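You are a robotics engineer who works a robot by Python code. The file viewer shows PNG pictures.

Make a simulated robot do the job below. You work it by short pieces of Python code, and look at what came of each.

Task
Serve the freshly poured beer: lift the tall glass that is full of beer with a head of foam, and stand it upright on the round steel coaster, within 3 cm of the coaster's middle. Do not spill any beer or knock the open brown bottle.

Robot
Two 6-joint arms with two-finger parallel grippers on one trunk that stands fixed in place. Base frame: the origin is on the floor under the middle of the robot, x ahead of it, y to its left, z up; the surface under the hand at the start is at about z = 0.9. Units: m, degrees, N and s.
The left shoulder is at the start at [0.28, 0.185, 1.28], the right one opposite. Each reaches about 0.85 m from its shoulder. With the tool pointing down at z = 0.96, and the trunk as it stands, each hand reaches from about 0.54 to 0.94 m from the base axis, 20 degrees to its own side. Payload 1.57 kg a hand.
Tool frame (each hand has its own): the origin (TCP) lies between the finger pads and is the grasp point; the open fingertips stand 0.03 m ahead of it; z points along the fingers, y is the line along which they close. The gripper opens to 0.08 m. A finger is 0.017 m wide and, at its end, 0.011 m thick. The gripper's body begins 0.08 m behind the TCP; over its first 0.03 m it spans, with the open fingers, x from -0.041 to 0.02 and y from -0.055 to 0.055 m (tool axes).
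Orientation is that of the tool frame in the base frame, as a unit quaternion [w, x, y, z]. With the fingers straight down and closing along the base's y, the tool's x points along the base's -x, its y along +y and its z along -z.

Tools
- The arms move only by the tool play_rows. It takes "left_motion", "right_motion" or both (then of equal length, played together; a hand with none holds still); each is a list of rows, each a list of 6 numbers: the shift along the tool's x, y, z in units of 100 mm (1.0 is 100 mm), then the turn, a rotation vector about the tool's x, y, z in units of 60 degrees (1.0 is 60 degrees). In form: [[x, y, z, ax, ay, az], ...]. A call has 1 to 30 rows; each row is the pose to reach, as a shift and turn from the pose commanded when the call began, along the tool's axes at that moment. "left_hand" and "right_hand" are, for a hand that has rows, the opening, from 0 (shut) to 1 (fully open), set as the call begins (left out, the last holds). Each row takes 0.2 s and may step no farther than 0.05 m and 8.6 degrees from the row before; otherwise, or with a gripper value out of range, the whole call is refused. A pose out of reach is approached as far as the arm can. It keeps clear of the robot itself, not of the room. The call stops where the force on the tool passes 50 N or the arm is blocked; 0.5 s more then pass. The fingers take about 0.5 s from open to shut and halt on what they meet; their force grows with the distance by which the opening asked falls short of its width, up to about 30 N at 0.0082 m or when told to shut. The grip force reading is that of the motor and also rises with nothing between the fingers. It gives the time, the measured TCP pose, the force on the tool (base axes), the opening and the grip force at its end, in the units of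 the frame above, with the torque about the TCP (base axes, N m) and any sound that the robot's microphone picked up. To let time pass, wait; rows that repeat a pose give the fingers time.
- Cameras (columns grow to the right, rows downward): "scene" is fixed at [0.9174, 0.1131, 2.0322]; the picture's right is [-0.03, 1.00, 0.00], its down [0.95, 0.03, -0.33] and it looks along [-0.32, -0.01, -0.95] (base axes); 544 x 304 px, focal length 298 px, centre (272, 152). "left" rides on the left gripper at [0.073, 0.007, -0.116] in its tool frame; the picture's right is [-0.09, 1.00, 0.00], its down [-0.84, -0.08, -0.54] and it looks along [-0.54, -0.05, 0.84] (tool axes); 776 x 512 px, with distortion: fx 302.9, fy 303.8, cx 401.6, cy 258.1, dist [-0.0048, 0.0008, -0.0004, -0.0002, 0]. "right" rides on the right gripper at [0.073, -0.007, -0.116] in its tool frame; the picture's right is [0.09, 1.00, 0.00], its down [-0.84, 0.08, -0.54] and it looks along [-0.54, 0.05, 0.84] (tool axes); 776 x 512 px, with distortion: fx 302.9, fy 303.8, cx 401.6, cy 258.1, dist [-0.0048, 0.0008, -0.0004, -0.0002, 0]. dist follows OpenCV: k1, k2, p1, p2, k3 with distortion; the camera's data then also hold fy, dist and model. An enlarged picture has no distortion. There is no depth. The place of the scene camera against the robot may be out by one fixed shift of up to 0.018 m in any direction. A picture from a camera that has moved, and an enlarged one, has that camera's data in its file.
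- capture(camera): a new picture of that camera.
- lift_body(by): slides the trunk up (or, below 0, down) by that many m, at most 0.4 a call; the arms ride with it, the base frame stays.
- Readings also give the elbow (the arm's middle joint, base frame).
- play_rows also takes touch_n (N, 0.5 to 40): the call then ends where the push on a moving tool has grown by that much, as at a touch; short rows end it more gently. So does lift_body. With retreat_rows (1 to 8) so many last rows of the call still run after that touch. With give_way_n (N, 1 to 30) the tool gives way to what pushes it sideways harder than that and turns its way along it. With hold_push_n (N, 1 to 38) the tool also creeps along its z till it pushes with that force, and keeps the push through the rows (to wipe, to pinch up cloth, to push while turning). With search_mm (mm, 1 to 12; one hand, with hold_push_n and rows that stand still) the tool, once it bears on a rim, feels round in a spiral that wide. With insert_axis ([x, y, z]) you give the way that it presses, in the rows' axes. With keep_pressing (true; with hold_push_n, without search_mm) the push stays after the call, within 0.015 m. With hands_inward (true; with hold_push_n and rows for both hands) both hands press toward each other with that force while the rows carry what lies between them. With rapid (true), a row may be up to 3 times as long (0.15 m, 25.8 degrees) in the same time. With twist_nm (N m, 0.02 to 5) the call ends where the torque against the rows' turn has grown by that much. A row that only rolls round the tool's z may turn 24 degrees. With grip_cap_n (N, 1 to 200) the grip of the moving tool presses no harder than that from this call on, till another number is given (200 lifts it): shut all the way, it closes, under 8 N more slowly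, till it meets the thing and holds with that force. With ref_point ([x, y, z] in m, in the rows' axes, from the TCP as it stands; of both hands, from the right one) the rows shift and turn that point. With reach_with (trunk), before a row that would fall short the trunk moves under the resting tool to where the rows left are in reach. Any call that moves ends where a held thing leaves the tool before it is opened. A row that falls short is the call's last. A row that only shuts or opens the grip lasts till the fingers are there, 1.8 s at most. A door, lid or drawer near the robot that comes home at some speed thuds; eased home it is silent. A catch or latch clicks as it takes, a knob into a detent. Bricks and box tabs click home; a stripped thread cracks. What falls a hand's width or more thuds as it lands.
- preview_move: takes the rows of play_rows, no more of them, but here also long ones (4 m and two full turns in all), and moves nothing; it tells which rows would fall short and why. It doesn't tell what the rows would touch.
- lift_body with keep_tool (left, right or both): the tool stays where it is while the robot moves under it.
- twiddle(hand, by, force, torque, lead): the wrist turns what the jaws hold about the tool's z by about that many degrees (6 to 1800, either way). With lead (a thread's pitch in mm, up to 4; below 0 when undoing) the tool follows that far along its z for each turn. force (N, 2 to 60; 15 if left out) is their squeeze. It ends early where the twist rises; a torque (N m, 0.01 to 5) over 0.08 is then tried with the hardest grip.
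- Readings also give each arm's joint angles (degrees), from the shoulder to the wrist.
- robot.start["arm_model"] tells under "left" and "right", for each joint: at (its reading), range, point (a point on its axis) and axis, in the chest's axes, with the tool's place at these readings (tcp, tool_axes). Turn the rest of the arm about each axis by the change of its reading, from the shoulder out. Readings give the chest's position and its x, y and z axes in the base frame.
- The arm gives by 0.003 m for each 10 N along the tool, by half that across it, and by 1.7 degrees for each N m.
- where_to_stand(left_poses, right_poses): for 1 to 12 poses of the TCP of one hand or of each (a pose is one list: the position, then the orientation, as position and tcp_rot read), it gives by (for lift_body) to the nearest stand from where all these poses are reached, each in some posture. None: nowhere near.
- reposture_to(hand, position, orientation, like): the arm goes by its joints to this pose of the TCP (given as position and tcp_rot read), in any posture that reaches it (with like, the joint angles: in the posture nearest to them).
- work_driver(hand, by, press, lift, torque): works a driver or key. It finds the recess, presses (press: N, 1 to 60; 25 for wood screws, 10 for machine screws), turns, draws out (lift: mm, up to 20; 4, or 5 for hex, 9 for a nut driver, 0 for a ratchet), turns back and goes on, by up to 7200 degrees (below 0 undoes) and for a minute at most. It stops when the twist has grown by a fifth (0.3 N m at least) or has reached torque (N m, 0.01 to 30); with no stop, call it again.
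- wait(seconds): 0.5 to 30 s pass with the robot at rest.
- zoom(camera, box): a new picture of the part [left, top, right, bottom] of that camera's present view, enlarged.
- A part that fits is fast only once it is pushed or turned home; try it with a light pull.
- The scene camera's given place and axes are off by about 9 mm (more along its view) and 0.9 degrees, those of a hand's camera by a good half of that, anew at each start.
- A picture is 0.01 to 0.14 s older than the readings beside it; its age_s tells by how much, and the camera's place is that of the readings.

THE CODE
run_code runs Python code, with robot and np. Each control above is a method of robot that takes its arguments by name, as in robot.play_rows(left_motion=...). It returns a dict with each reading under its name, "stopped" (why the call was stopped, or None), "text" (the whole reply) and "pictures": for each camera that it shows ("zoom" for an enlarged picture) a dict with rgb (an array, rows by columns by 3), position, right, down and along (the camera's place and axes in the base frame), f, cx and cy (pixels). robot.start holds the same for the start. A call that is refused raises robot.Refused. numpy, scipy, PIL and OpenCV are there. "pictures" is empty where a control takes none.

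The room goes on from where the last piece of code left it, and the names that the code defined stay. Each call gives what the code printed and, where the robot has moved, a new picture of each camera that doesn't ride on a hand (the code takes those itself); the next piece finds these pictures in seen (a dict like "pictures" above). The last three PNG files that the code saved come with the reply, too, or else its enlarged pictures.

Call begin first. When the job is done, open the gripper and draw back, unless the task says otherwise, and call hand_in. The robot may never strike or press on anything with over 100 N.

Request:
begin()

```text
The code runs in /workdir/runs/start0.
clock: 0.0
left_position: [0.502, 0.3449, 1.4473]
left_tcp_rot: [0.0, 0.0, 1.0, 0.001]
left_contact_force: [-0.2, -0.4, 0.1]
left_torque: [0.01, 0.0, -0.02]
left_finger_gap: 0.0802
left_grip_force: 0.1
left_joint angles: [35.8, -8.4, 0.0, 92.9, -0.1, 95.5, -35.8]
left_elbow: [0.2665, 0.1812, 1.6099]
right_position: [0.5634, -0.1954, 1.3928]
right_tcp_rot: [-0.001, 0.0, 1.0, 0.0]
right_contact_force: [0.1, -0.4, 0.1]
right_torque: [-0.01, 0.01, 0.0]
right_finger_gap: 0.0799
right_grip_force: 0.1
right_joint angles: [2.1, -8.0, 0.0, 103.3, 0.0, 84.6, -2.1]
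right_elbow: [0.2699, -0.1829, 1.6107]
trunk travel left (down, up): [-0.875, 0.115]
chest position: [0.2809, 0.0005, 1.2799]
chest axes: [[1.0, -0.0002, -0.0001], [0.0002, 1.0, 0.0], [0.0001, 0.0, 1.0]]
at 0 s; pictures: scene
```

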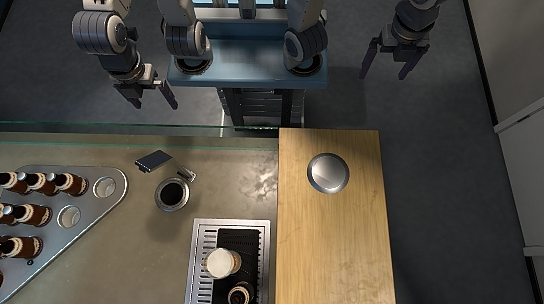

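```python
from PIL import Image
print(robot.start.keys())
print(robot.start['arm_model'])
def save(p,name): Image.fromarray(p['rgb']).save(name)
L=robot.capture(camera='left')['pictures']; R=robot.capture(camera='right')['pictures']
print(L.keys())
save(L['left'],'l.png'); save(R['right'],'r.png')
z=robot.zoom(camera='scene',box=[136,120,408,304])['pictures']['zoom']
save(z,'z.png')
print({k:v for k,v in z.items() if k!='rgb'})
print({k:v for k,v in L['left'].items() if k!='rgb'})
```

```text
dict_keys(['stopped', 'text', 'clock', 'left_position', 'left_tcp_rot', 'left_contact_force', 'left_torque', 'left_finger_gap', 'left_grip_force', 'left_joint angles', 'left_elbow', 'right_position', 'right_tcp_rot', 'right_contact_force', 'right_torque', 'right_finger_gap', 'right_grip_force', 'right_joint angles', 'right_elbow', 'trunk travel left (down, up)', 'chest position', 'chest axes', 'pictures', 'arm_model'])
{'left': {'at': [35.79, -8.45, 0.0, 92.93, -0.13, 95.46, -35.8], 'range': [[-112.0, 112.0], [-18.0, 155.0], [0.0, 0.0], [2.0, 147.0], [-164.0, 164.0], [-115.0, 115.0], [-172.0, 172.0]], 'point': [[-0.0001, 0.185, -0.0999], [-0.0001, 0.185, 0.0001], [-0.0118, 0.1765, 0.0976], [-0.0108, 0.1773, 0.3304], [0.0617, 0.2296, 0.3747], [0.2217, 0.3449, 0.3937], [0.2217, 0.3451, 0.3237]], 'axis': [[-0.0001, 0.0, 1.0], [-0.5849, 0.8111, 0.0], [0.0, 0.0, 0.0], [-0.5849, 0.8111, 0.0], [-0.8074, -0.5822, -0.0962], [-0.5851, 0.811, 0.0022], [0.0005, -0.0024, 1.0]], 'slides': [False, False, False, False, False, False, False], 'tcp': [0.2216, 0.3455, 0.1687], 'tool_axes': [[-1.0, -0.0001, 0.0005], [-0.0001, 1.0, 0.0024], [-0.0005, 0.0024, -1.0]]}, 'right': {'at': [2.11, -7.96, 0.0, 103.33, -0.01, 84.62, -2.13], 'range': [[-112.0, 112.0], [-18.0, 155.0], [0.0, 0.0], [2.0, 147.0], [-164.0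, 164.0], [-115.0, 115.0], [-172.0, 172.0]], 'point': [[-0.0001, -0.185, -0.0999], [-0.0001, -0.185, 0.0001], [-0.0137, -0.1845, 0.0977], [-0.0104, -0.1846, 0.3305], [0.0856, -0.1882, 0.3571], [0.2828, -0.1955, 0.3385], [0.2828, -0.1955, 0.2685]], 'axis': [[0.0001, 0.0, -1.0], [0.0369, 0.9993, 0.0], [0.0, 0.0, 0.0], [0.0369, 0.9993, 0.0], [0.9949, -0.0367, -0.0936], [0.0369, 0.9993, -0.0002], [0.0002, -0.0002, -1.0]], 'slides': [False, False, False, False, False, False, False], 'tcp': [0.2828, -0.1955, 0.1135], 'tool_axes': [[-1.0, -0.0002, -0.0002], [-0.0002, 1.0, -0.0002], [0.0002, -0.0002, -1.0]]}}
dict_keys(['left'])
{'position': array([0.9174, 0.1131, 2.0322]), 'right': array([-0.0276,  0.9996,  0.    ]), 'down': array([ 0.9453,  0.0261, -0.325 ]), 'along': array([-0.3249, -0.009 , -0.9457]), 'f': 492.2, 'cx': 272.0, 'cy': 52.9, 'age_s': 0.019}
{'position': array([0.429 , 0.3514, 1.5659]), 'right': array([0.0921, 0.9957, 0.0029]), 'down': array([ 0.837 , -0.0789,  0.5415]), 'along': array([ 0.5394, -0.0475, -0.8407]), 'f': 302.9, 'cx': 401.6, 'cy': 258.1, 'fy': 303.8, 'dist': array([-0.0048,  0.0008, -0.0004, -0.0002,  0.    ]), 'model': 'radial', 'age_s': 0.035}
at 0 s; pictures: l.png, r.png, z.png
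```

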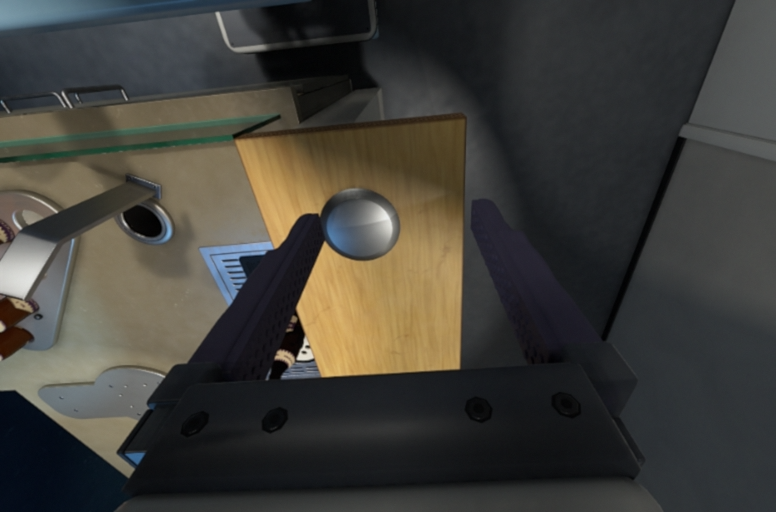

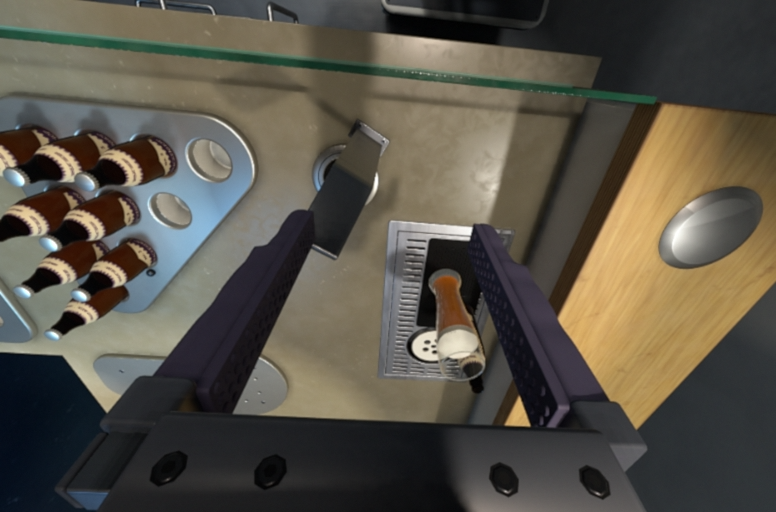

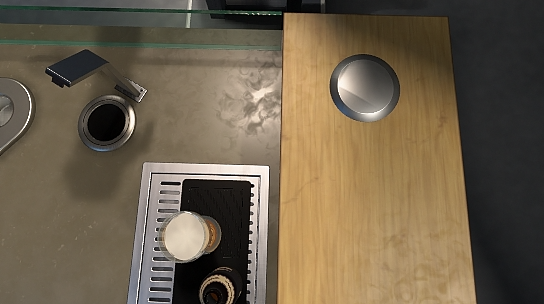

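```python
import cv2
def ray(p,u,v):
    f=p['f']; fy=p.get('fy',f)
    x=(u-p['cx'])/f; y=(v-p['cy'])/fy
    if 'dist' in p and p['dist'] is not None:
        K=np.array([[f,0,p['cx']],[0,fy,p['cy']],[0,0,1.]])
        x,y=cv2.undistortPoints(np.array([[[u,v]]],float),K,np.array(p['dist'],float))[0,0]
    d=np.array(p['right'])*x+np.array(p['down'])*y+np.array(p['along'])
    return np.array(p['position']),d/np.linalg.norm(d)
def tri(*rs):
    A=np.zeros((3,3));b=np.zeros(3)
    for o,d in rs:
        M=np.eye(3)-np.outer(d,d);A+=M;b+=M@o
    P=np.linalg.solve(A,b)
    return P.round(4),[round(float(np.linalg.norm(np.cross(P-o,d))),4) for o,d in rs]
def onz(p,u,v,z):
    o,d=ray(p,u,v); return (o+d*(z-o[2])/d[2]).round(4)
def proj(p,P):
    q=np.array(P)-p['position']; w=q@p['along']
    return p['cx']+p['f']*(q@p['right'])/w, p['cy']+p.get('fy',p['f'])*(q@p['down'])/w
S0=robot.start['pictures']['scene']; L0=L['left']; R0=R['right']
print('coaster',tri(ray(S0,328,173),ray(L0,360,224),ray(R0,711,227)))
print('board corner near-left',tri(ray(S0,379,130),ray(L0,466,117)))
print('board corner near-right',tri(ray(S0,279,128),ray(L0,236,138),ray(R0,659,103)))
print('foam',tri(ray(S0,220,263),ray(R0,459,345)))
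print('tray corner',tri(ray(S0,194,219),ray(R0,389,221),ray(L0,200,247)))
z1=robot.zoom(camera='right',box=[370,200,560,420])['pictures']['zoom'];save(z1,'z1.png')
z2=robot.zoom(camera='scene',box=[170,215,300,304])['pictures']['zoom'];save(z2,'z2.png')
z3=robot.zoom(camera='left',box=[0,60,400,400])['pictures']['zoom'];save(z3,'z3.png')
```

```text
coaster (array([0.6561, 0.2748, 1.1061]), [0.0145, 0.0144, 0.0037])
board corner near-left (array([0.506 , 0.4505, 1.1016]), [0.014, 0.014])
board corner near-right (array([0.5034, 0.1152, 1.101 ]), [0.0124, 0.0111, 0.0022])
foam (array([ 0.9472, -0.0424,  1.0984]), [0.0038, 0.0038])
tray corner (array([ 0.7923, -0.1993,  0.8827]), [0.0145, 0.0056, 0.0133])
at 0 s; pictures: z1.png, z2.png, z3.png
```

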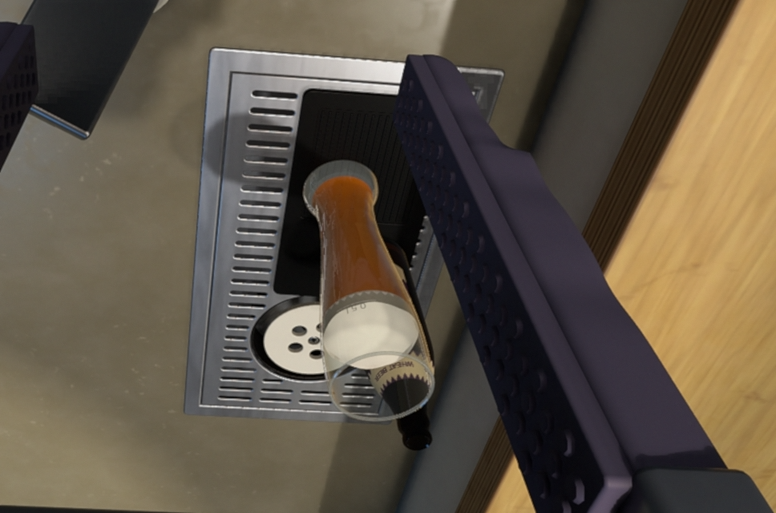

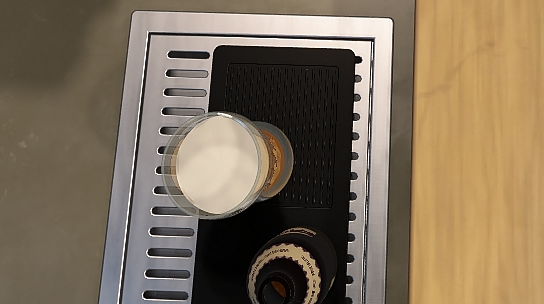

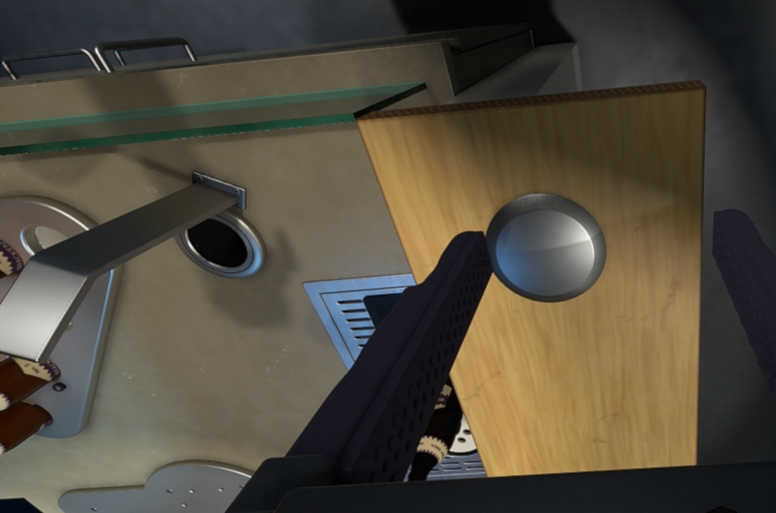

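```python
from scipy.spatial.transform import Rotation as Rot, Slerp
def q2R(q): return Rot.from_quat([q[1],q[2],q[3],q[0]])
def R2q(r):
    x,y,z,w=r.as_quat(); return [float(w),float(x),float(y),float(z)]
print('tap base',tri(ray(L0,143,186),ray(R0,370,133)), tri(ray(S0,187,174),ray(R0,370,133)))
print('tap tip corner',tri(ray(z3,38,362),ray(z1,88,135)))
print('board corner',tri(ray(L0,236,138),ray(R0,659,103)))
print('coaster',tri(ray(L0,360,224),ray(R0,711,227)))
print('tray corner',tri(ray(R0,389,221),ray(L0,200,247)))
print('bottle mouth',tri(ray(z1,417,440),ray(z2,277,290)))
print('glass rim',tri(ray(z1,381,386),ray(z2,212,165)))
print('glass base',tri(ray(z1,341,190),ray(z2,256,160)))
za=robot.zoom(camera='right',box=[270,90,450,280])['pictures']['zoom'];save(za,'z1.png')
zb=robot.zoom(camera='scene',box=[120,130,220,215])['pictures']['zoom'];save(zb,'z2.png')
zc=robot.zoom(camera='left',box=[0,150,200,330])['pictures']['zoom'];save(zc,'z3.png')
```

```text
tap base (array([ 0.6081, -0.2514,  0.9009]), [0.0001, 0.0001]) (array([ 0.6167, -0.2507,  0.8434]), [0.0059, 0.0059])
tap tip corner (array([ 0.6867, -0.2609,  1.2075]), [0.0045, 0.0045])
board corner (array([0.5002, 0.1076, 1.1068]), [0.0026, 0.0026])
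coaster (array([0.6469, 0.264 , 1.1167]), [0.0021, 0.0021])
tray corner (array([ 0.785 , -0.2033,  0.8931]), [0.0061, 0.0061])
bottle mouth (array([1.041 , 0.0131, 1.128 ]), [0.0064, 0.0064])
glass rim (array([ 0.9473, -0.0429,  1.1469]), [0.0051, 0.0051])
glass base (array([ 0.9498, -0.042 ,  0.8874]), [0.0061, 0.0061])
at 0 s; pictures: z1.png, z2.png, z3.png
```

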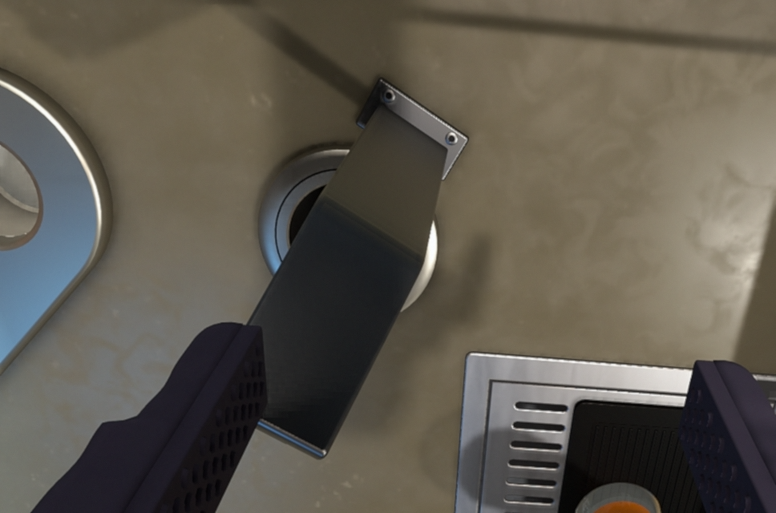

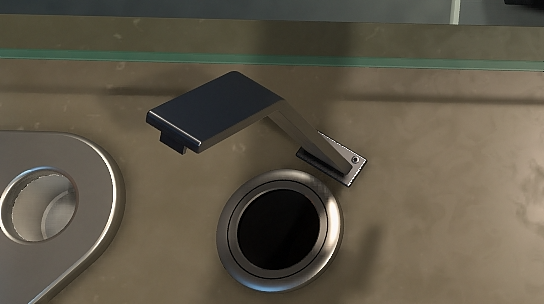

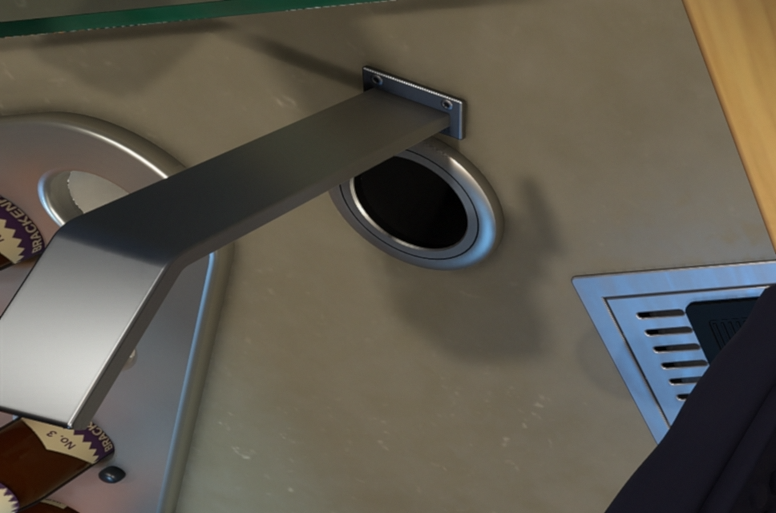

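```python
from scipy.optimize import least_squares
AM=robot.start['arm_model']
def fk(h,q,chest=np.array([0.2809,0.0005,1.2799])):
    m=AM[h]; Rr=np.eye(3); t=np.zeros(3); pts=[]
    for i in range(7):
        a=np.array(m['axis'][i]); p=np.array(m['point'][i])
        pts.append(Rr@p+t+chest)
        if np.linalg.norm(a)<0.5: continue
        r=Rot.from_rotvec(a/np.linalg.norm(a)*np.radians(q[i]-m['at'][i])).as_matrix()
        t=t+Rr@(p-r@p); Rr=Rr@r
    return Rr@np.array(m['tcp'])+t+chest, Rot.from_matrix(Rr@np.array(m['tool_axes']).T), pts
idx=[0,1,3,4,5,6]
def ik(h,P,r,q0,chest=np.array([0.2809,0.0005,1.2799])):
    rg=np.array(AM[h]['range'])[idx]
    def f(x):
        q=np.zeros(7);q[idx]=x; p,rr,_=fk(h,q,chest)
        return np.r_[(p-P)*100,(rr*r.inv()).as_rotvec()*30]
    s=least_squares(f,np.clip(np.array(q0,float)[idx],rg[:,0]+.1,rg[:,1]-.1),bounds=(rg[:,0],rg[:,1]))
    q=np.zeros(7);q[idx]=s.x
    return q.round(1),round(s.cost,4)
def ori(yaw,pitch,roll=0):
    # pitch: degrees below horizontal; roll 0 = camera under / towards robot
    base=Rot.from_matrix(np.array([[0,0,-1],[0,1,0],[1,0,0]],float).T)
    return Rot.from_euler('z',yaw,degrees=True)*Rot.from_euler('y',pitch,degrees=True)*base*Rot.from_euler('z',roll,degrees=True)
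print(R2q(ori(0,90)))
q0=AM['right']['at']
for pitch in (0,15,30):
  for roll in (0,180):
    for P,yaw in (([0.947,-0.043,1.02],10),([0.947,-0.043,1.27],10),([0.65,0.265,1.27],50),([0.65,0.265,1.23],50)):
        qq=list(q0); qq[6]=0 if roll==0 else 170; qq[5]=-20
        q,c=ik('right',np.array(P),ori(yaw,pitch,roll),qq)
        _,_,pts=fk('right',q)
        print(pitch,roll,P,q,c,'elbow',pts[3].round(2),'wrist',pts[5].round(2))
```

```text
[1.1102230246251568e-16, 0.0, 1.0, 0.0]
0 0 [0.947, -0.043, 1.02] [-13.   82.9   0.   78.6   3.1 -71.6  -1. ] 0.0 elbow [ 0.6  -0.11  1.29] wrist [ 0.73 -0.08  1.02]
0 0 [0.947, -0.043, 1.27] [-13.   45.2   0.   99.3   3.7 -54.5  -2.1] 0.0 elbow [ 0.53 -0.13  1.49] wrist [ 0.73 -0.08  1.27]
0 0 [0.65, 0.265, 1.27] [-51.   35.    0.  123.6   1.1 -68.7  -0.4] 0.0 elbow [ 0.42 -0.02  1.53] wrist [0.51 0.09 1.27]
0 0 [0.65, 0.265, 1.23] [-51.   41.7   0.  122.9   1.  -74.6  -0.3] 0.0 elbow [0.44 0.01 1.5 ] wrist [0.51 0.09 1.23]
0 180 [0.947, -0.043, 1.02] [-15.1  83.2   0.   77.1   8.4 -70.3 172. ] 5.0448 elbow [ 0.6  -0.1   1.28] wrist [ 0.73 -0.06  1.02]
0 180 [0.947, -0.043, 1.27] [-15.   45.1   0.   98.5   9.5 -53.5 172. ] 1.9474 elbow [ 0.53 -0.12  1.49] wrist [ 0.72 -0.07  1.27]
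0 180 [0.65, 0.265, 1.27] [-54.4  34.4   0.  122.9   8.4 -66.8 172. ] 5.0962 elbow [ 0.41 -0.01  1.53] wrist [0.49 0.11 1.28]
0 180 [0.65, 0.265, 1.23] [-54.1  41.1   0.  122.2   7.3 -72.7 172. ] 6.3684 elbow [0.42 0.01 1.5 ] wrist [0.49 0.11 1.24]
15 0 [0.947, -0.043, 1.02] [-12.9  73.9   0.   84.9   3.5 -53.8  -1.3] 0.0 elbow [ 0.6  -0.11  1.34] wrist [ 0.73 -0.08  1.08]
15 0 [0.947, -0.043, 1.27] [-12.9  39.2   0.   96.6   5.5 -30.8  -4. ] 0.0 elbow [ 0.51 -0.13  1.51] wrist [ 0.73 -0.08  1.33]
15 0 [0.65, 0.265, 1.27] [-51.   26.9   0.  121.2   1.4 -43.1  -0.7] 0.0 elbow [ 0.39 -0.04  1.56] wrist [0.51 0.1  1.33]
15 0 [0.65, 0.265, 1.23] [-51.   32.9   0.  121.9   1.2 -49.8  -0.5] 0.0 elbow [ 0.41 -0.02  1.54] wrist [0.51 0.1  1.29]
15 180 [0.947, -0.043, 1.02] [-15.1  74.    0.   83.6  10.2 -52.4 172. ] 2.9541 elbow [ 0.6  -0.1   1.34] wrist [ 0.73 -0.06  1.08]
15 180 [0.947, -0.043, 1.27] [-13.8  39.2   0.   96.2   9.8 -30.4 172. ] 0.296 elbow [ 0.51 -0.13  1.51] wrist [ 0.73 -0.07  1.33]
15 180 [0.65, 0.265, 1.27] [-53.7  26.6   0.  120.5   9.7 -41.8 172. ] 1.8364 elbow [ 0.39 -0.04  1.56] wrist [0.5  0.11 1.33]
15 180 [0.65, 0.265, 1.23] [-54.   32.4   0.  121.1   9.7 -48.1 172. ] 2.7861 elbow [ 0.4  -0.02  1.54] wrist [0.5  0.11 1.29]
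30 0 [0.947, -0.043, 1.02] [-12.8  67.6   0.   84.2   4.6 -31.8  -2.5] 0.0 elbow [ 0.59 -0.11  1.37] wrist [ 0.76 -0.08  1.13]
30 0 [0.947, -0.043, 1.27] [-12.8  37.2   0.   87.7  26.4  -5.4 -24.9] 0.0 elbow [ 0.5  -0.13  1.52] wrist [ 0.75 -0.08  1.38]
30 0 [0.65, 0.265, 1.27] [-50.9  22.8   0.  113.6   2.8 -16.4  -2.2] 0.0 elbow [ 0.38 -0.06  1.57] wrist [0.52 0.12 1.38]
30 0 [0.65, 0.265, 1.23] [-50.9  27.6   0.  115.6   2.  -23.2  -1.4] 0.0 elbow [ 0.4  -0.04  1.55] wrist [0.52 0.12 1.34]
30 180 [0.947, -0.043, 1.02] [-14.   67.7   0.   83.4  10.6 -31.  172. ] 0.7251 elbow [ 0.59 -0.11  1.37] wrist [ 0.76 -0.07  1.13]
30 180 [0.947, -0.043, 1.27] [-12.8  37.2   0.   87.7  26.4  -5.4 155.1] 0.0 elbow [ 0.5  -0.13  1.52] wrist [ 0.75 -0.08  1.38]
30 180 [0.65, 0.265, 1.27] [-51.8  22.8   0.  113.3   9.  -16.1 172. ] 0.1618 elbow [ 0.38 -0.06  1.57] wrist [0.52 0.12 1.38]
30 180 [0.65, 0.265, 1.23] [-52.3  27.6   0.  115.1   9.4 -22.6 172. ] 0.4581 elbow [ 0.39 -0.04  1.55] wrist [0.52 0.12 1.34]
at 0 s; pictures: none, as the robot has not moved
```

```python
cmd={h:(np.array(robot.start[h+'_position']),q2R(robot.start[h+'_tcp_rot'])) for h in ('left','right')}
last=robot.start
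def rows_for(h,way):
    P0,R0_=cmd[h]
    return [list(map(float,np.r_[R0_.inv().apply(P-P0)/0.1,np.degrees((R0_.inv()*r).as_rotvec())/60])) for P,r in way]
def path(a,b,step=0.03,astep=6,ease=False,n=None):
    (P0,r0),(P1,r1)=a,b
    d=np.linalg.norm(P1-P0); an=np.degrees((r0.inv()*r1).magnitude())
    k=1.6 if ease else 1
    n=n or max(1,int(np.ceil(k*max(d/step,an/astep))))
    s=np.arange(1,n+1)/n
    if ease: s=(1-np.cos(np.pi*s))/2
    sl=Slerp([0,1],Rot.concatenate([r0,r1]))
    return [(P0+(P1-P0)*t,sl(min(t,1))) for t in s]
def show(r,h):
    print(h,'pos',r[h+'_position'],'err_deg',np.degrees((q2R(r[h+'_tcp_rot'])*cmd[h][1].inv()).as_rotvec()).round(1),'F',r[h+'_contact_force'],'T',r[h+'_torque'],'gap',r[h+'_finger_gap'],'grip',r[h+'_grip_force'],'q',r[h+'_joint angles'],'elb',r[h+'_elbow'],'stop',r['stopped'],'t',r['clock'],'chest',r['chest position'])
def play(h,way,**kw):
    global last
    for i in range(0,len(way),30):
        w=way[i:i+30]
        r=robot.play_rows(**{h+'_motion':rows_for(h,w)},**kw); last=r
        if r['stopped']:
            cmd[h]=(np.array(r[h+'_position']),q2R(r[h+'_tcp_rot'])); print(r['text']); break
        cmd[h]=w[-1]
    show(r,h); return r
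def move(h,P,r=None,step=0.03,astep=6,ease=False,n=None,**kw):
    return play(h,path(cmd[h],(np.array(P,float),r if r is not None else cmd[h][1]),step,astep,ease,n),**kw)
def prev(h,P,r=None):
    w=path(cmd[h],(np.array(P,float),r if r is not None else cmd[h][1]),0.04,8)
    print(robot.preview_move(**{h+'_motion':rows_for(h,w)})['text'])
def cap(h,name=None):
    p=robot.capture(camera=h)['pictures'][h]
    if name: save(p,name)
    return p
def zoom(h,box,name=None):
    p=robot.zoom(camera=h,box=[int(b) for b in box])['pictures']['zoom']
    if name: save(p,name)
    return p
prev('right',[0.76,-0.09,1.32],ori(11,70))
prev('left',[0.70,0.28,1.30],ori(0,90))
move('right',[0.76,-0.09,1.32],ori(11,70))
move('left',[0.70,0.28,1.30],ori(0,90))
R1=cap('right','r.png');L1=cap('left','l.png')
```

```text
every row is in reach
every row is in reach
right pos [0.7606, -0.0909, 1.3204] err_deg [0.1 0.1 0.1] F [0.2, -0.1, 0.4] T [0.02, 0.01, 0.03] gap 0.0799 grip 0.1 q [-11.1, 16.1, 0.0, 91.4, 0.1, 52.4, 0.0] elb [0.403, -0.1603, 1.5857] stop None t 2.2 chest [0.2809, 0.0005, 1.2799]
left pos [0.6987, 0.2817, 1.3002] err_deg [0.2 0.1 0. ] F [1.2, -0.1, 0.5] T [0.0, 0.07, 0.03] gap 0.0802 grip 0.2 q [12.8, 19.3, 0.0, 88.2, -0.2, 72.6, -12.7] elb [0.4188, 0.2165, 1.5783] stop None t 4.6 chest [0.2807, 0.0005, 1.2799]
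at 5 s; pictures: scene, r.png, l.png
```

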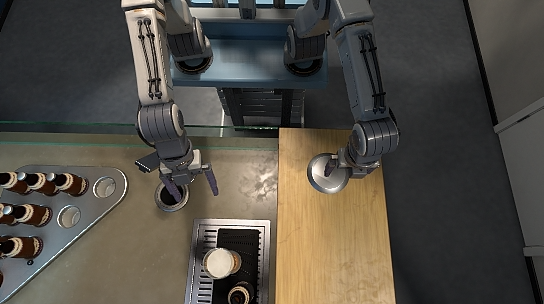

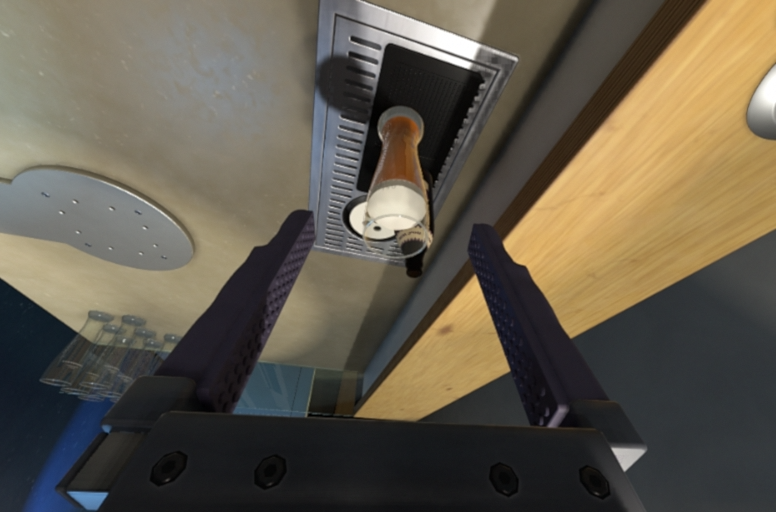

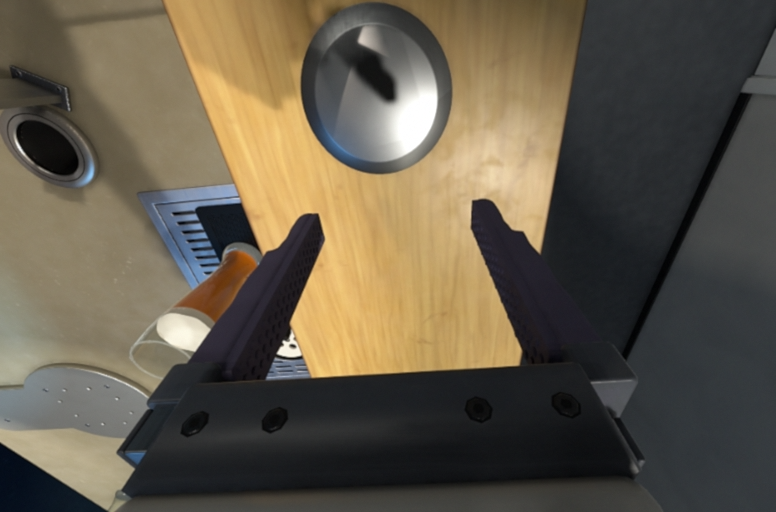

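```python
zR1=zoom('right',[320,85,480,290],'z1.png')
move('left',[0.60,0.30,1.24],ori(-5,65))
L2=cap('left','l.png')
move('left',[0.64,0.40,1.25],ori(-60,70))
L3=cap('left','l3.png')
```

```text
left pos [0.5993, 0.3023, 1.2403] err_deg [-0.3 -0.2 -0.2] F [0.5, -0.1, -0.7] T [0.0, -0.01, 0.0] gap 0.0802 grip 0.1 q [29.4, -3.8, 0.0, 135.1, 28.5, 30.7, -57.0] elb [0.293, 0.1908, 1.609] stop None t 6.1 chest [0.2809, 0.0005, 1.2799]
left pos [0.6395, 0.4013, 1.251] err_deg [-0.1  0.1  0. ] F [0.2, 0.4, -0.5] T [0.01, -0.01, -0.04] gap 0.0802 grip 0.0 q [41.5, 21.8, 0.0, 96.8, 21.4, 67.1, -110.8] elb [0.3957, 0.2862, 1.5696] stop None t 8.6 chest [0.2808, 0.0005, 1.2799]
at 9 s; pictures: scene, z1.png, l.png, l3.png
```

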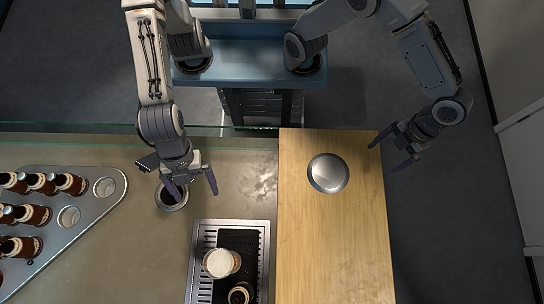

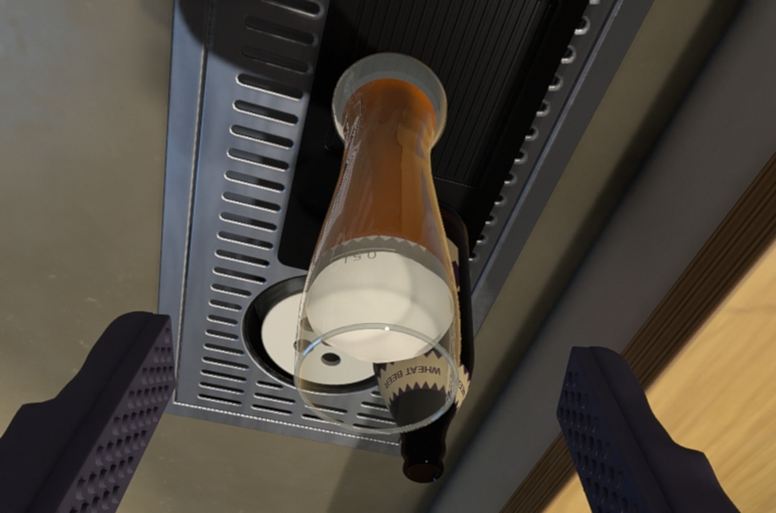

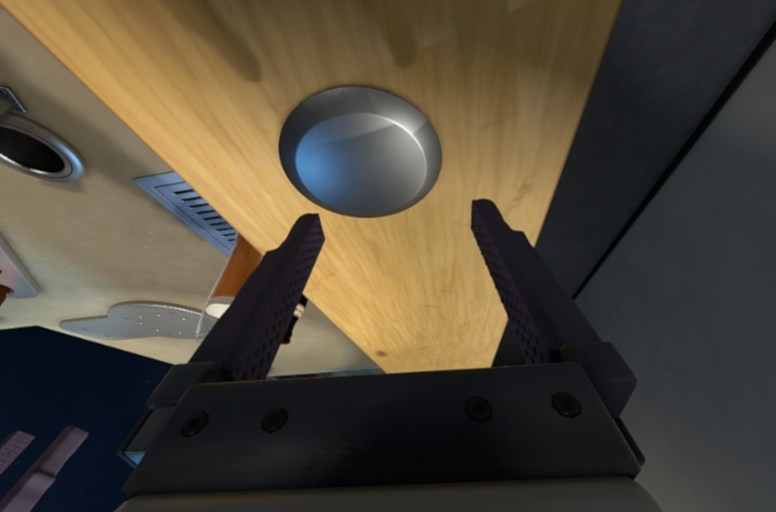

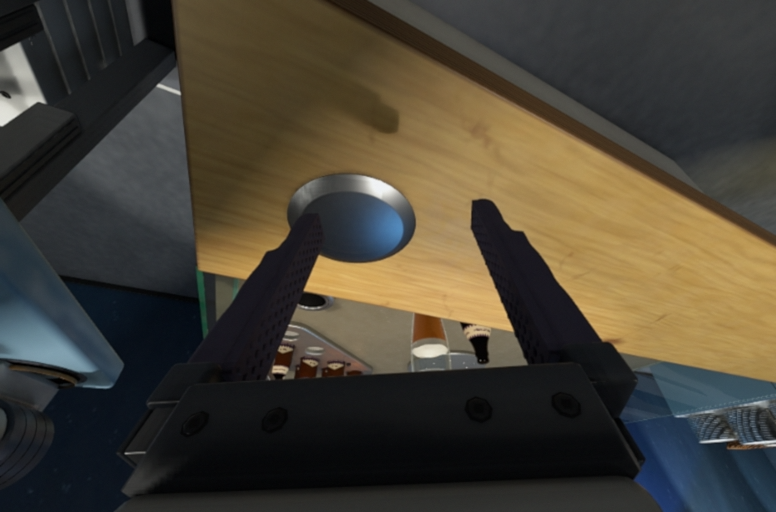

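```python
def fitc(obs,x0):
    def f(x):
        out=[]
        for p,pts in obs:
            for u,v in pts:
                o,d=ray(p,u,v); P=o+d*(x[2]-o[2])/d[2]
                out.append(np.hypot(P[0]-x[0],P[1]-x[1])-x[3])
        return out
    s=least_squares(f,x0); return s.x.round(4),np.round(np.sqrt(np.mean(s.fun**2)),4)
print('outer',fitc([(L1,[(301,85),(376,2),(452,90),(378,173)]),(L2,[(279,147),(355,85),(442,160),(368,217)]),(L3,[(288,213),(348,174),(416,220),(355,262)]),(L0,[(320,222),(358,187),(400,226),(361,260)])],[0.65,0.27,1.1,0.07]))
print('inner',fitc([(L1,[(315,92),(376,23),(438,96),(378,162)]),(L2,[(296,157),(358,112),(427,166),(366,212)]),(L3,[(350,193),(403,228),(355,261)])],[0.65,0.27,1.1,0.05]))
print('rim',fitc([(zR1,[(295,375),(382,325),(462,382),(378,432)]),(z1,[(328,385),(383,351),(434,385),(381,420)])],[0.95,-0.04,1.14,0.04]))
print('rim +L',tri(ray(zR1,379,378),ray(L1,162,357)))
print('base',tri(ray(zR1,389,105),ray(L1,242,258),ray(z1,341,190)))
move('right',[0.78,-0.075,1.17],ori(11,45))
R2=cap('right','r.png')
```

```text
outer (array([0.6514, 0.264 , 1.1132, 0.0665]), np.float64(0.0011))
inner (array([0.6516, 0.2645, 1.1214, 0.0523]), np.float64(0.0006))
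rim (array([ 0.9245, -0.056 ,  1.168 ,  0.0396]), np.float64(0.0006))
rim +L (array([ 0.9238, -0.0546,  1.156 ]), [0.0069, 0.0069])
base (array([ 0.9259, -0.056 ,  0.9151]), [0.0031, 0.0077, 0.0056])
right pos [0.7781, -0.0773, 1.2031] err_deg [-0.7  5.3  0.4] F [1.1, 0.8, 0.5] T [-0.03, -0.01, 0.01] gap 0.0799 grip 0.0 q [-12.3, 20.3, 0.0, 119.0, -20.1, 1.2, 21.0] elb [0.4223, -0.1526, 1.5758] stop None t 10.5 chest [0.2809, 0.0005, 1.2799]
at 10 s; pictures: scene, r.png
```

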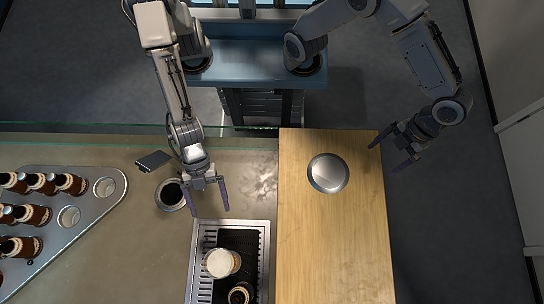

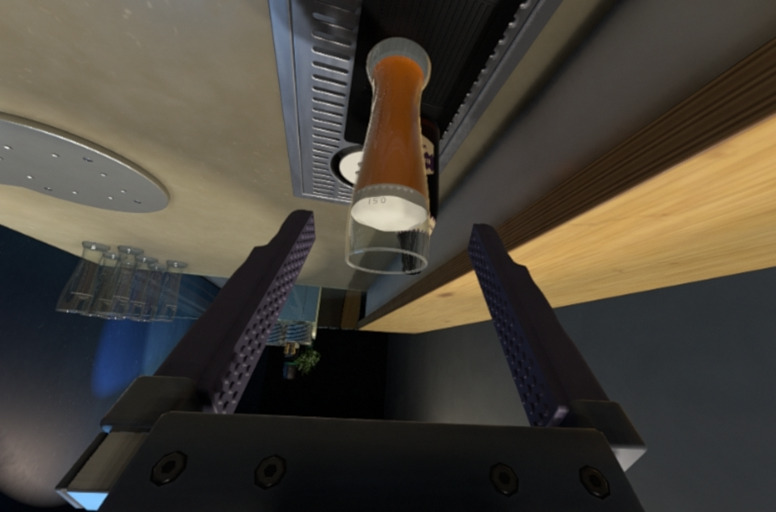

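```python
print(last['text'])
r=robot.wait(seconds=0.5); show(r,'right')
zR2=zoom('right',[310,25,470,290],'z1.png')
print(R2['position'],R2['along'],zR2['position'],zR2['along'])
```

```text
clock: 10.5
left_position: [0.6397, 0.4015, 1.2507]
left_tcp_rot: [0.151, 0.492, 0.853, -0.088]
left_contact_force: [0.6, -0.2, 0.3]
left_torque: [0.02, -0.02, 0.01]
left_finger_gap: 0.0802
left_grip_force: 0.0
left_joint angles: [41.5, 21.8, 0.0, 96.9, 21.5, 66.9, -110.8]
left_elbow: [0.3957, 0.2862, 1.5696]
right_position: [0.7781, -0.0773, 1.2031]
right_tcp_rot: [0.337, -0.092, 0.936, 0.036]
right_contact_force: [1.1, 0.8, 0.5]
right_torque: [-0.03, -0.01, 0.01]
right_finger_gap: 0.0799
right_grip_force: 0.0
right_joint angles: [-12.3, 20.3, 0.0, 119.0, -20.1, 1.2, 21.0]
right_elbow: [0.4223, -0.1526, 1.5758]
right hand out of reach, approached as far as the arm can: row 5 (row 5: the arm can't take that pose from this posture; short by 0.008 m and 1.0 degrees)
right joints allow a turn about the tool's z of: [190.0, -270.0]
trunk travel left (down, up): [-0.875, 0.115]
chest position: [0.2809, 0.0005, 1.2799]
chest axes: [[1.0, 0.0, -0.0001], [0.0, 1.0, 0.0], [0.0001, 0.0, 1.0]]
right pos [0.7782, -0.0773, 1.2029] err_deg [-0.7  5.3  0.4] F [1.0, 1.0, 0.1] T [0.0, 0.02, -0.02] gap 0.0799 grip 0.0 q [-12.3, 20.4, 0.0, 119.0, -20.1, 1.1, 21.0] elb [0.4223, -0.1526, 1.5758] stop None t 11.0 chest [0.2809, 0.0006, 1.2799]
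[ 0.6505 -0.1112  1.2477] [ 0.9221  0.2389 -0.3047] [ 0.6506 -0.1112  1.2475] [ 0.922   0.239  -0.3047]
at 11 s; pictures: scene, z1.png
```

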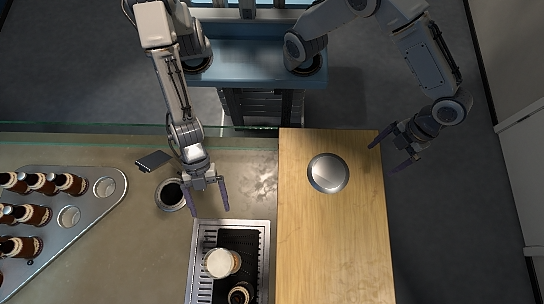

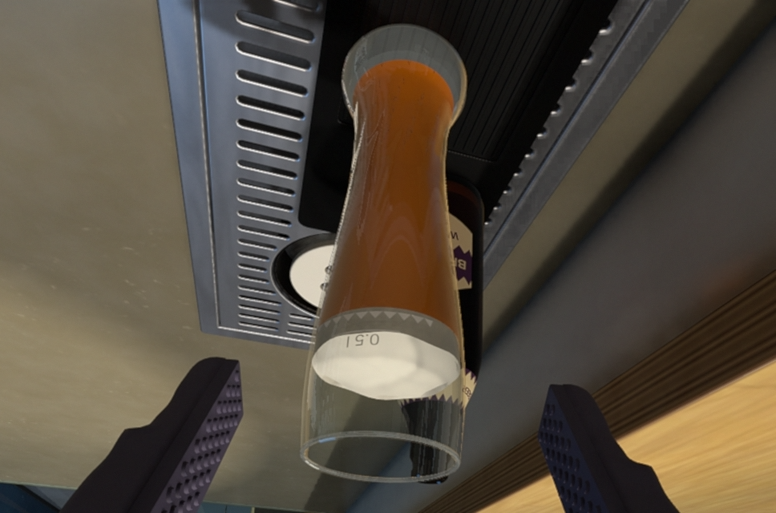

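```python
def sync(h,r=None):
    r=r or last
    cmd[h]=(np.array(r[h+'_position']),q2R(r[h+'_tcp_rot']))
sync('right',r)
print('rim',fitc([(zR1,[(295,375),(382,325),(462,382),(378,432)]),(z1,[(328,385),(383,351),(434,385),(381,420)]),(zR2,[(301,453),(381,432),(462,461),(380,483)])],[0.95,-0.04,1.14,0.04]))
print('bottle',tri(ray(zR1,424,472),ray(z1,417,442),ray(L3,483,361)))
qa=np.array(r['right_joint angles'])
Pt=np.array([0.80,-0.075,1.20]); rt=ori(8,20)
qb,c=ik('right',Pt,rt,[-12,30,0,120,0,-30,0]); print(qb,c)
for t in np.linspace(0,1,6):
    p,rr,pts=fk('right',qa+(qb-qa)*t); print(p.round(3),rr.apply([0,0,1]).round(2),pts[5].round(3))
print(fk('right',qa)[0]-np.array(r['right_position']))
```

```text
rim (array([ 0.931 , -0.0537,  1.1624,  0.0411]), np.float64(0.0016))
bottle (array([ 1.0232e+00, -6.0000e-04,  1.1393e+00]), [0.0037, 0.0049, 0.0085])
[-14.5  30.8   0.  131.7   7.7 -52.6  -2.5] 0.0
[ 0.777 -0.078  1.204] [ 0.62  0.13 -0.77] [ 0.637 -0.107  1.377]
[ 0.784 -0.061  1.197] [ 0.68  0.2  -0.7 ] [ 0.63  -0.106  1.355]
[ 0.791 -0.053  1.194] [ 0.75  0.23 -0.62] [ 0.622 -0.105  1.334]
[ 0.796 -0.052  1.194] [ 0.81  0.23 -0.53] [ 0.613 -0.104  1.314]
[ 0.8   -0.06   1.196] [ 0.88  0.19 -0.44] [ 0.603 -0.104  1.295]
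[ 0.8   -0.075  1.2  ] [ 0.93  0.13 -0.34] [ 0.591 -0.104  1.277]
[-0.00104349 -0.00056633  0.00110622]
at 11 s; pictures: none, as the robot has not moved
```

```python
r=robot.reposture_to(hand='right',position=list(map(float,Pt)),orientation=R2q(rt),like=list(map(float,qb))); last=r
cmd['right']=(Pt,rt); show(r,'right'); print(r['text'])
R3=cap('right','r.png')
```

```text
right pos [0.7999, -0.0755, 1.2003] err_deg [ 0.1  0.1 -0.1] F [-0.1, 0.0, -0.8] T [0.0, -0.01, -0.02] gap 0.0799 grip 0.1 q [-14.6, 30.8, 0.0, 131.5, 7.8, -52.3, -2.4] elb [0.4721, -0.1359, 1.5421] stop None t 12.8 chest [0.2809, 0.0005, 1.2799]
clock: 12.8
left_position: [0.6398, 0.4015, 1.2507]
left_tcp_rot: [0.151, 0.492, 0.853, -0.088]
left_contact_force: [-0.3, 0.1, -0.6]
left_torque: [-0.01, -0.01, 0.03]
left_finger_gap: 0.0802
left_grip_force: 0.1
left_joint angles: [41.5, 21.8, 0.0, 96.9, 21.5, 66.9, -110.8]
left_elbow: [0.3957, 0.2862, 1.5696]
right_position: [0.7999, -0.0755, 1.2003]
right_tcp_rot: [0.572, -0.056, 0.818, 0.04]
right_contact_force: [-0.1, 0.0, -0.8]
right_torque: [0.0, -0.01, -0.02]
right_finger_gap: 0.0799
right_grip_force: 0.1
right_joint angles: [-14.6, 30.8, 0.0, 131.5, 7.8, -52.3, -2.4]
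right_elbow: [0.4721, -0.1359, 1.5421]
trunk travel left (down, up): [-0.875, 0.115]
chest position: [0.2809, 0.0005, 1.2799]
chest axes: [[1.0, 0.0, -0.0001], [0.0, 1.0, 0.0], [0.0001, 0.0, 1.0]]
at 13 s; pictures: scene, r.png
```

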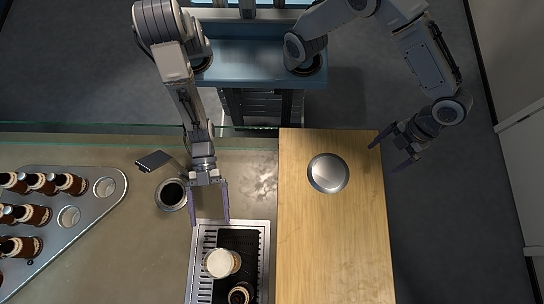

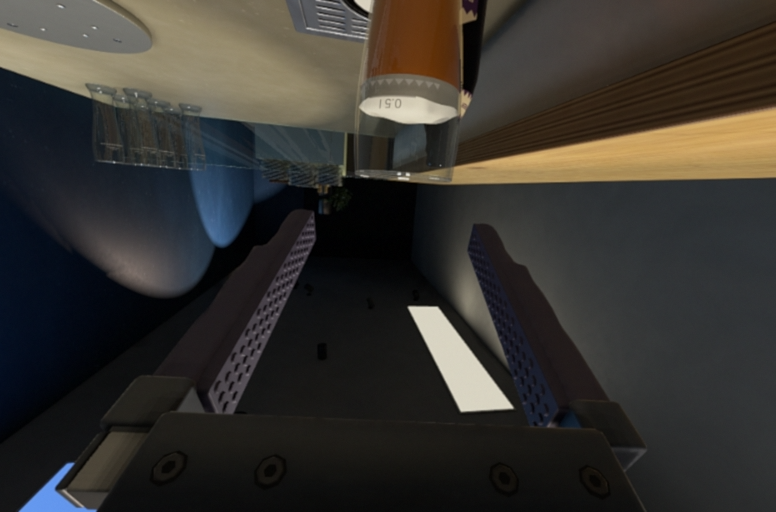

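```python
zR3=zoom('right',[320,0,500,200])
prev('left',[0.88,0.19,1.26],ori(-75,85))
prev('right',[0.83,-0.066,1.05],ori(6,25))
move('left',[0.88,0.19,1.26],ori(-75,85))
move('right',[0.83,-0.066,1.05],ori(6,25),step=0.02,ease=True)
R4=cap('right','r.png'); L4=cap('left','l.png')
```

```text
left hand would fall short: row 8 (row 8: the arm is stretched; short by 0.007 m and 0.0 degrees; the last pose is in reach with the trunk moved by 0.05 m; with reach_with the robot looks for a place from which the rows are in reach)
every row is in reach
left pos [0.873, 0.1936, 1.2615] err_deg [-0.1  0.2  0.4] F [0.1, 0.4, 0.8] T [0.04, -0.01, -0.01] gap 0.0802 grip 0.2 q [2.7, 65.1, 0.0, 12.4, 5.1, 101.5, -76.3] elb [0.593, 0.1978, 1.3875] stop None t 15.7 chest [0.2805, 0.0007, 1.2807]
right pos [0.831, -0.0666, 1.0493] err_deg [ 0.2 -0.3  0.1] F [0.2, -0.7, -0.1] T [-0.01, -0.01, 0.01] gap 0.0799 grip 0.2 q [-15.5, 57.1, 0.0, 117.0, 9.9, -59.5, -1.0] elb [0.5634, -0.1074, 1.4316] stop None t 18.6 chest [0.2806, 0.0007, 1.2806]
at 19 s; pictures: scene, r.png, l.png
```

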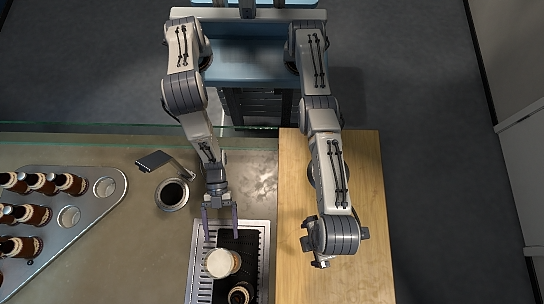

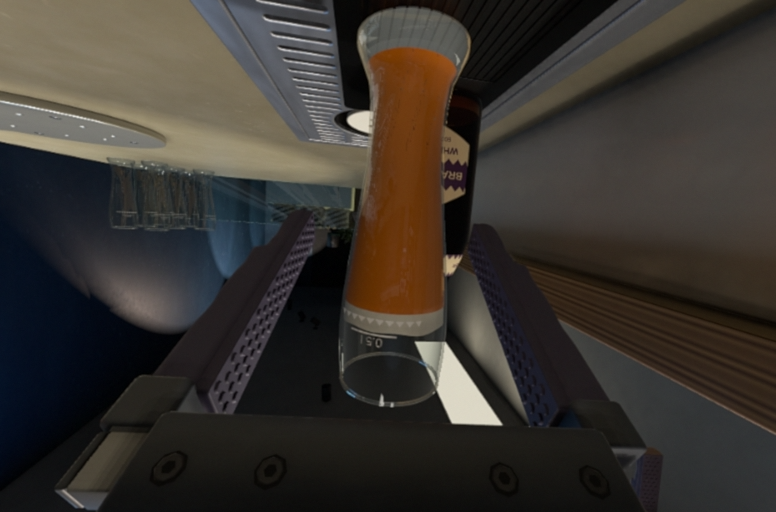

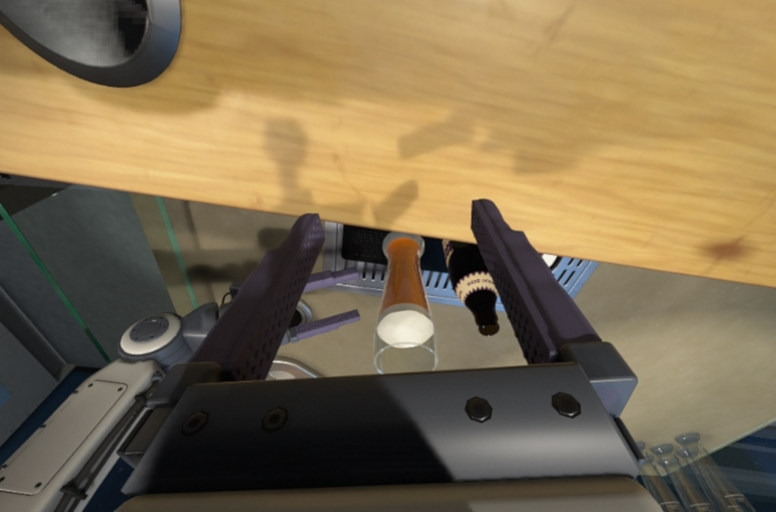

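```python
sync('left')
zA=zoom('right',[270,0,560,210],'z1.png'); zB=zoom('right',[250,210,550,420],'z2.png'); zL4=zoom('left',[290,215,530,380],'z3.png')
```

```text
at 19 s; pictures: z1.png, z2.png, z3.png
```

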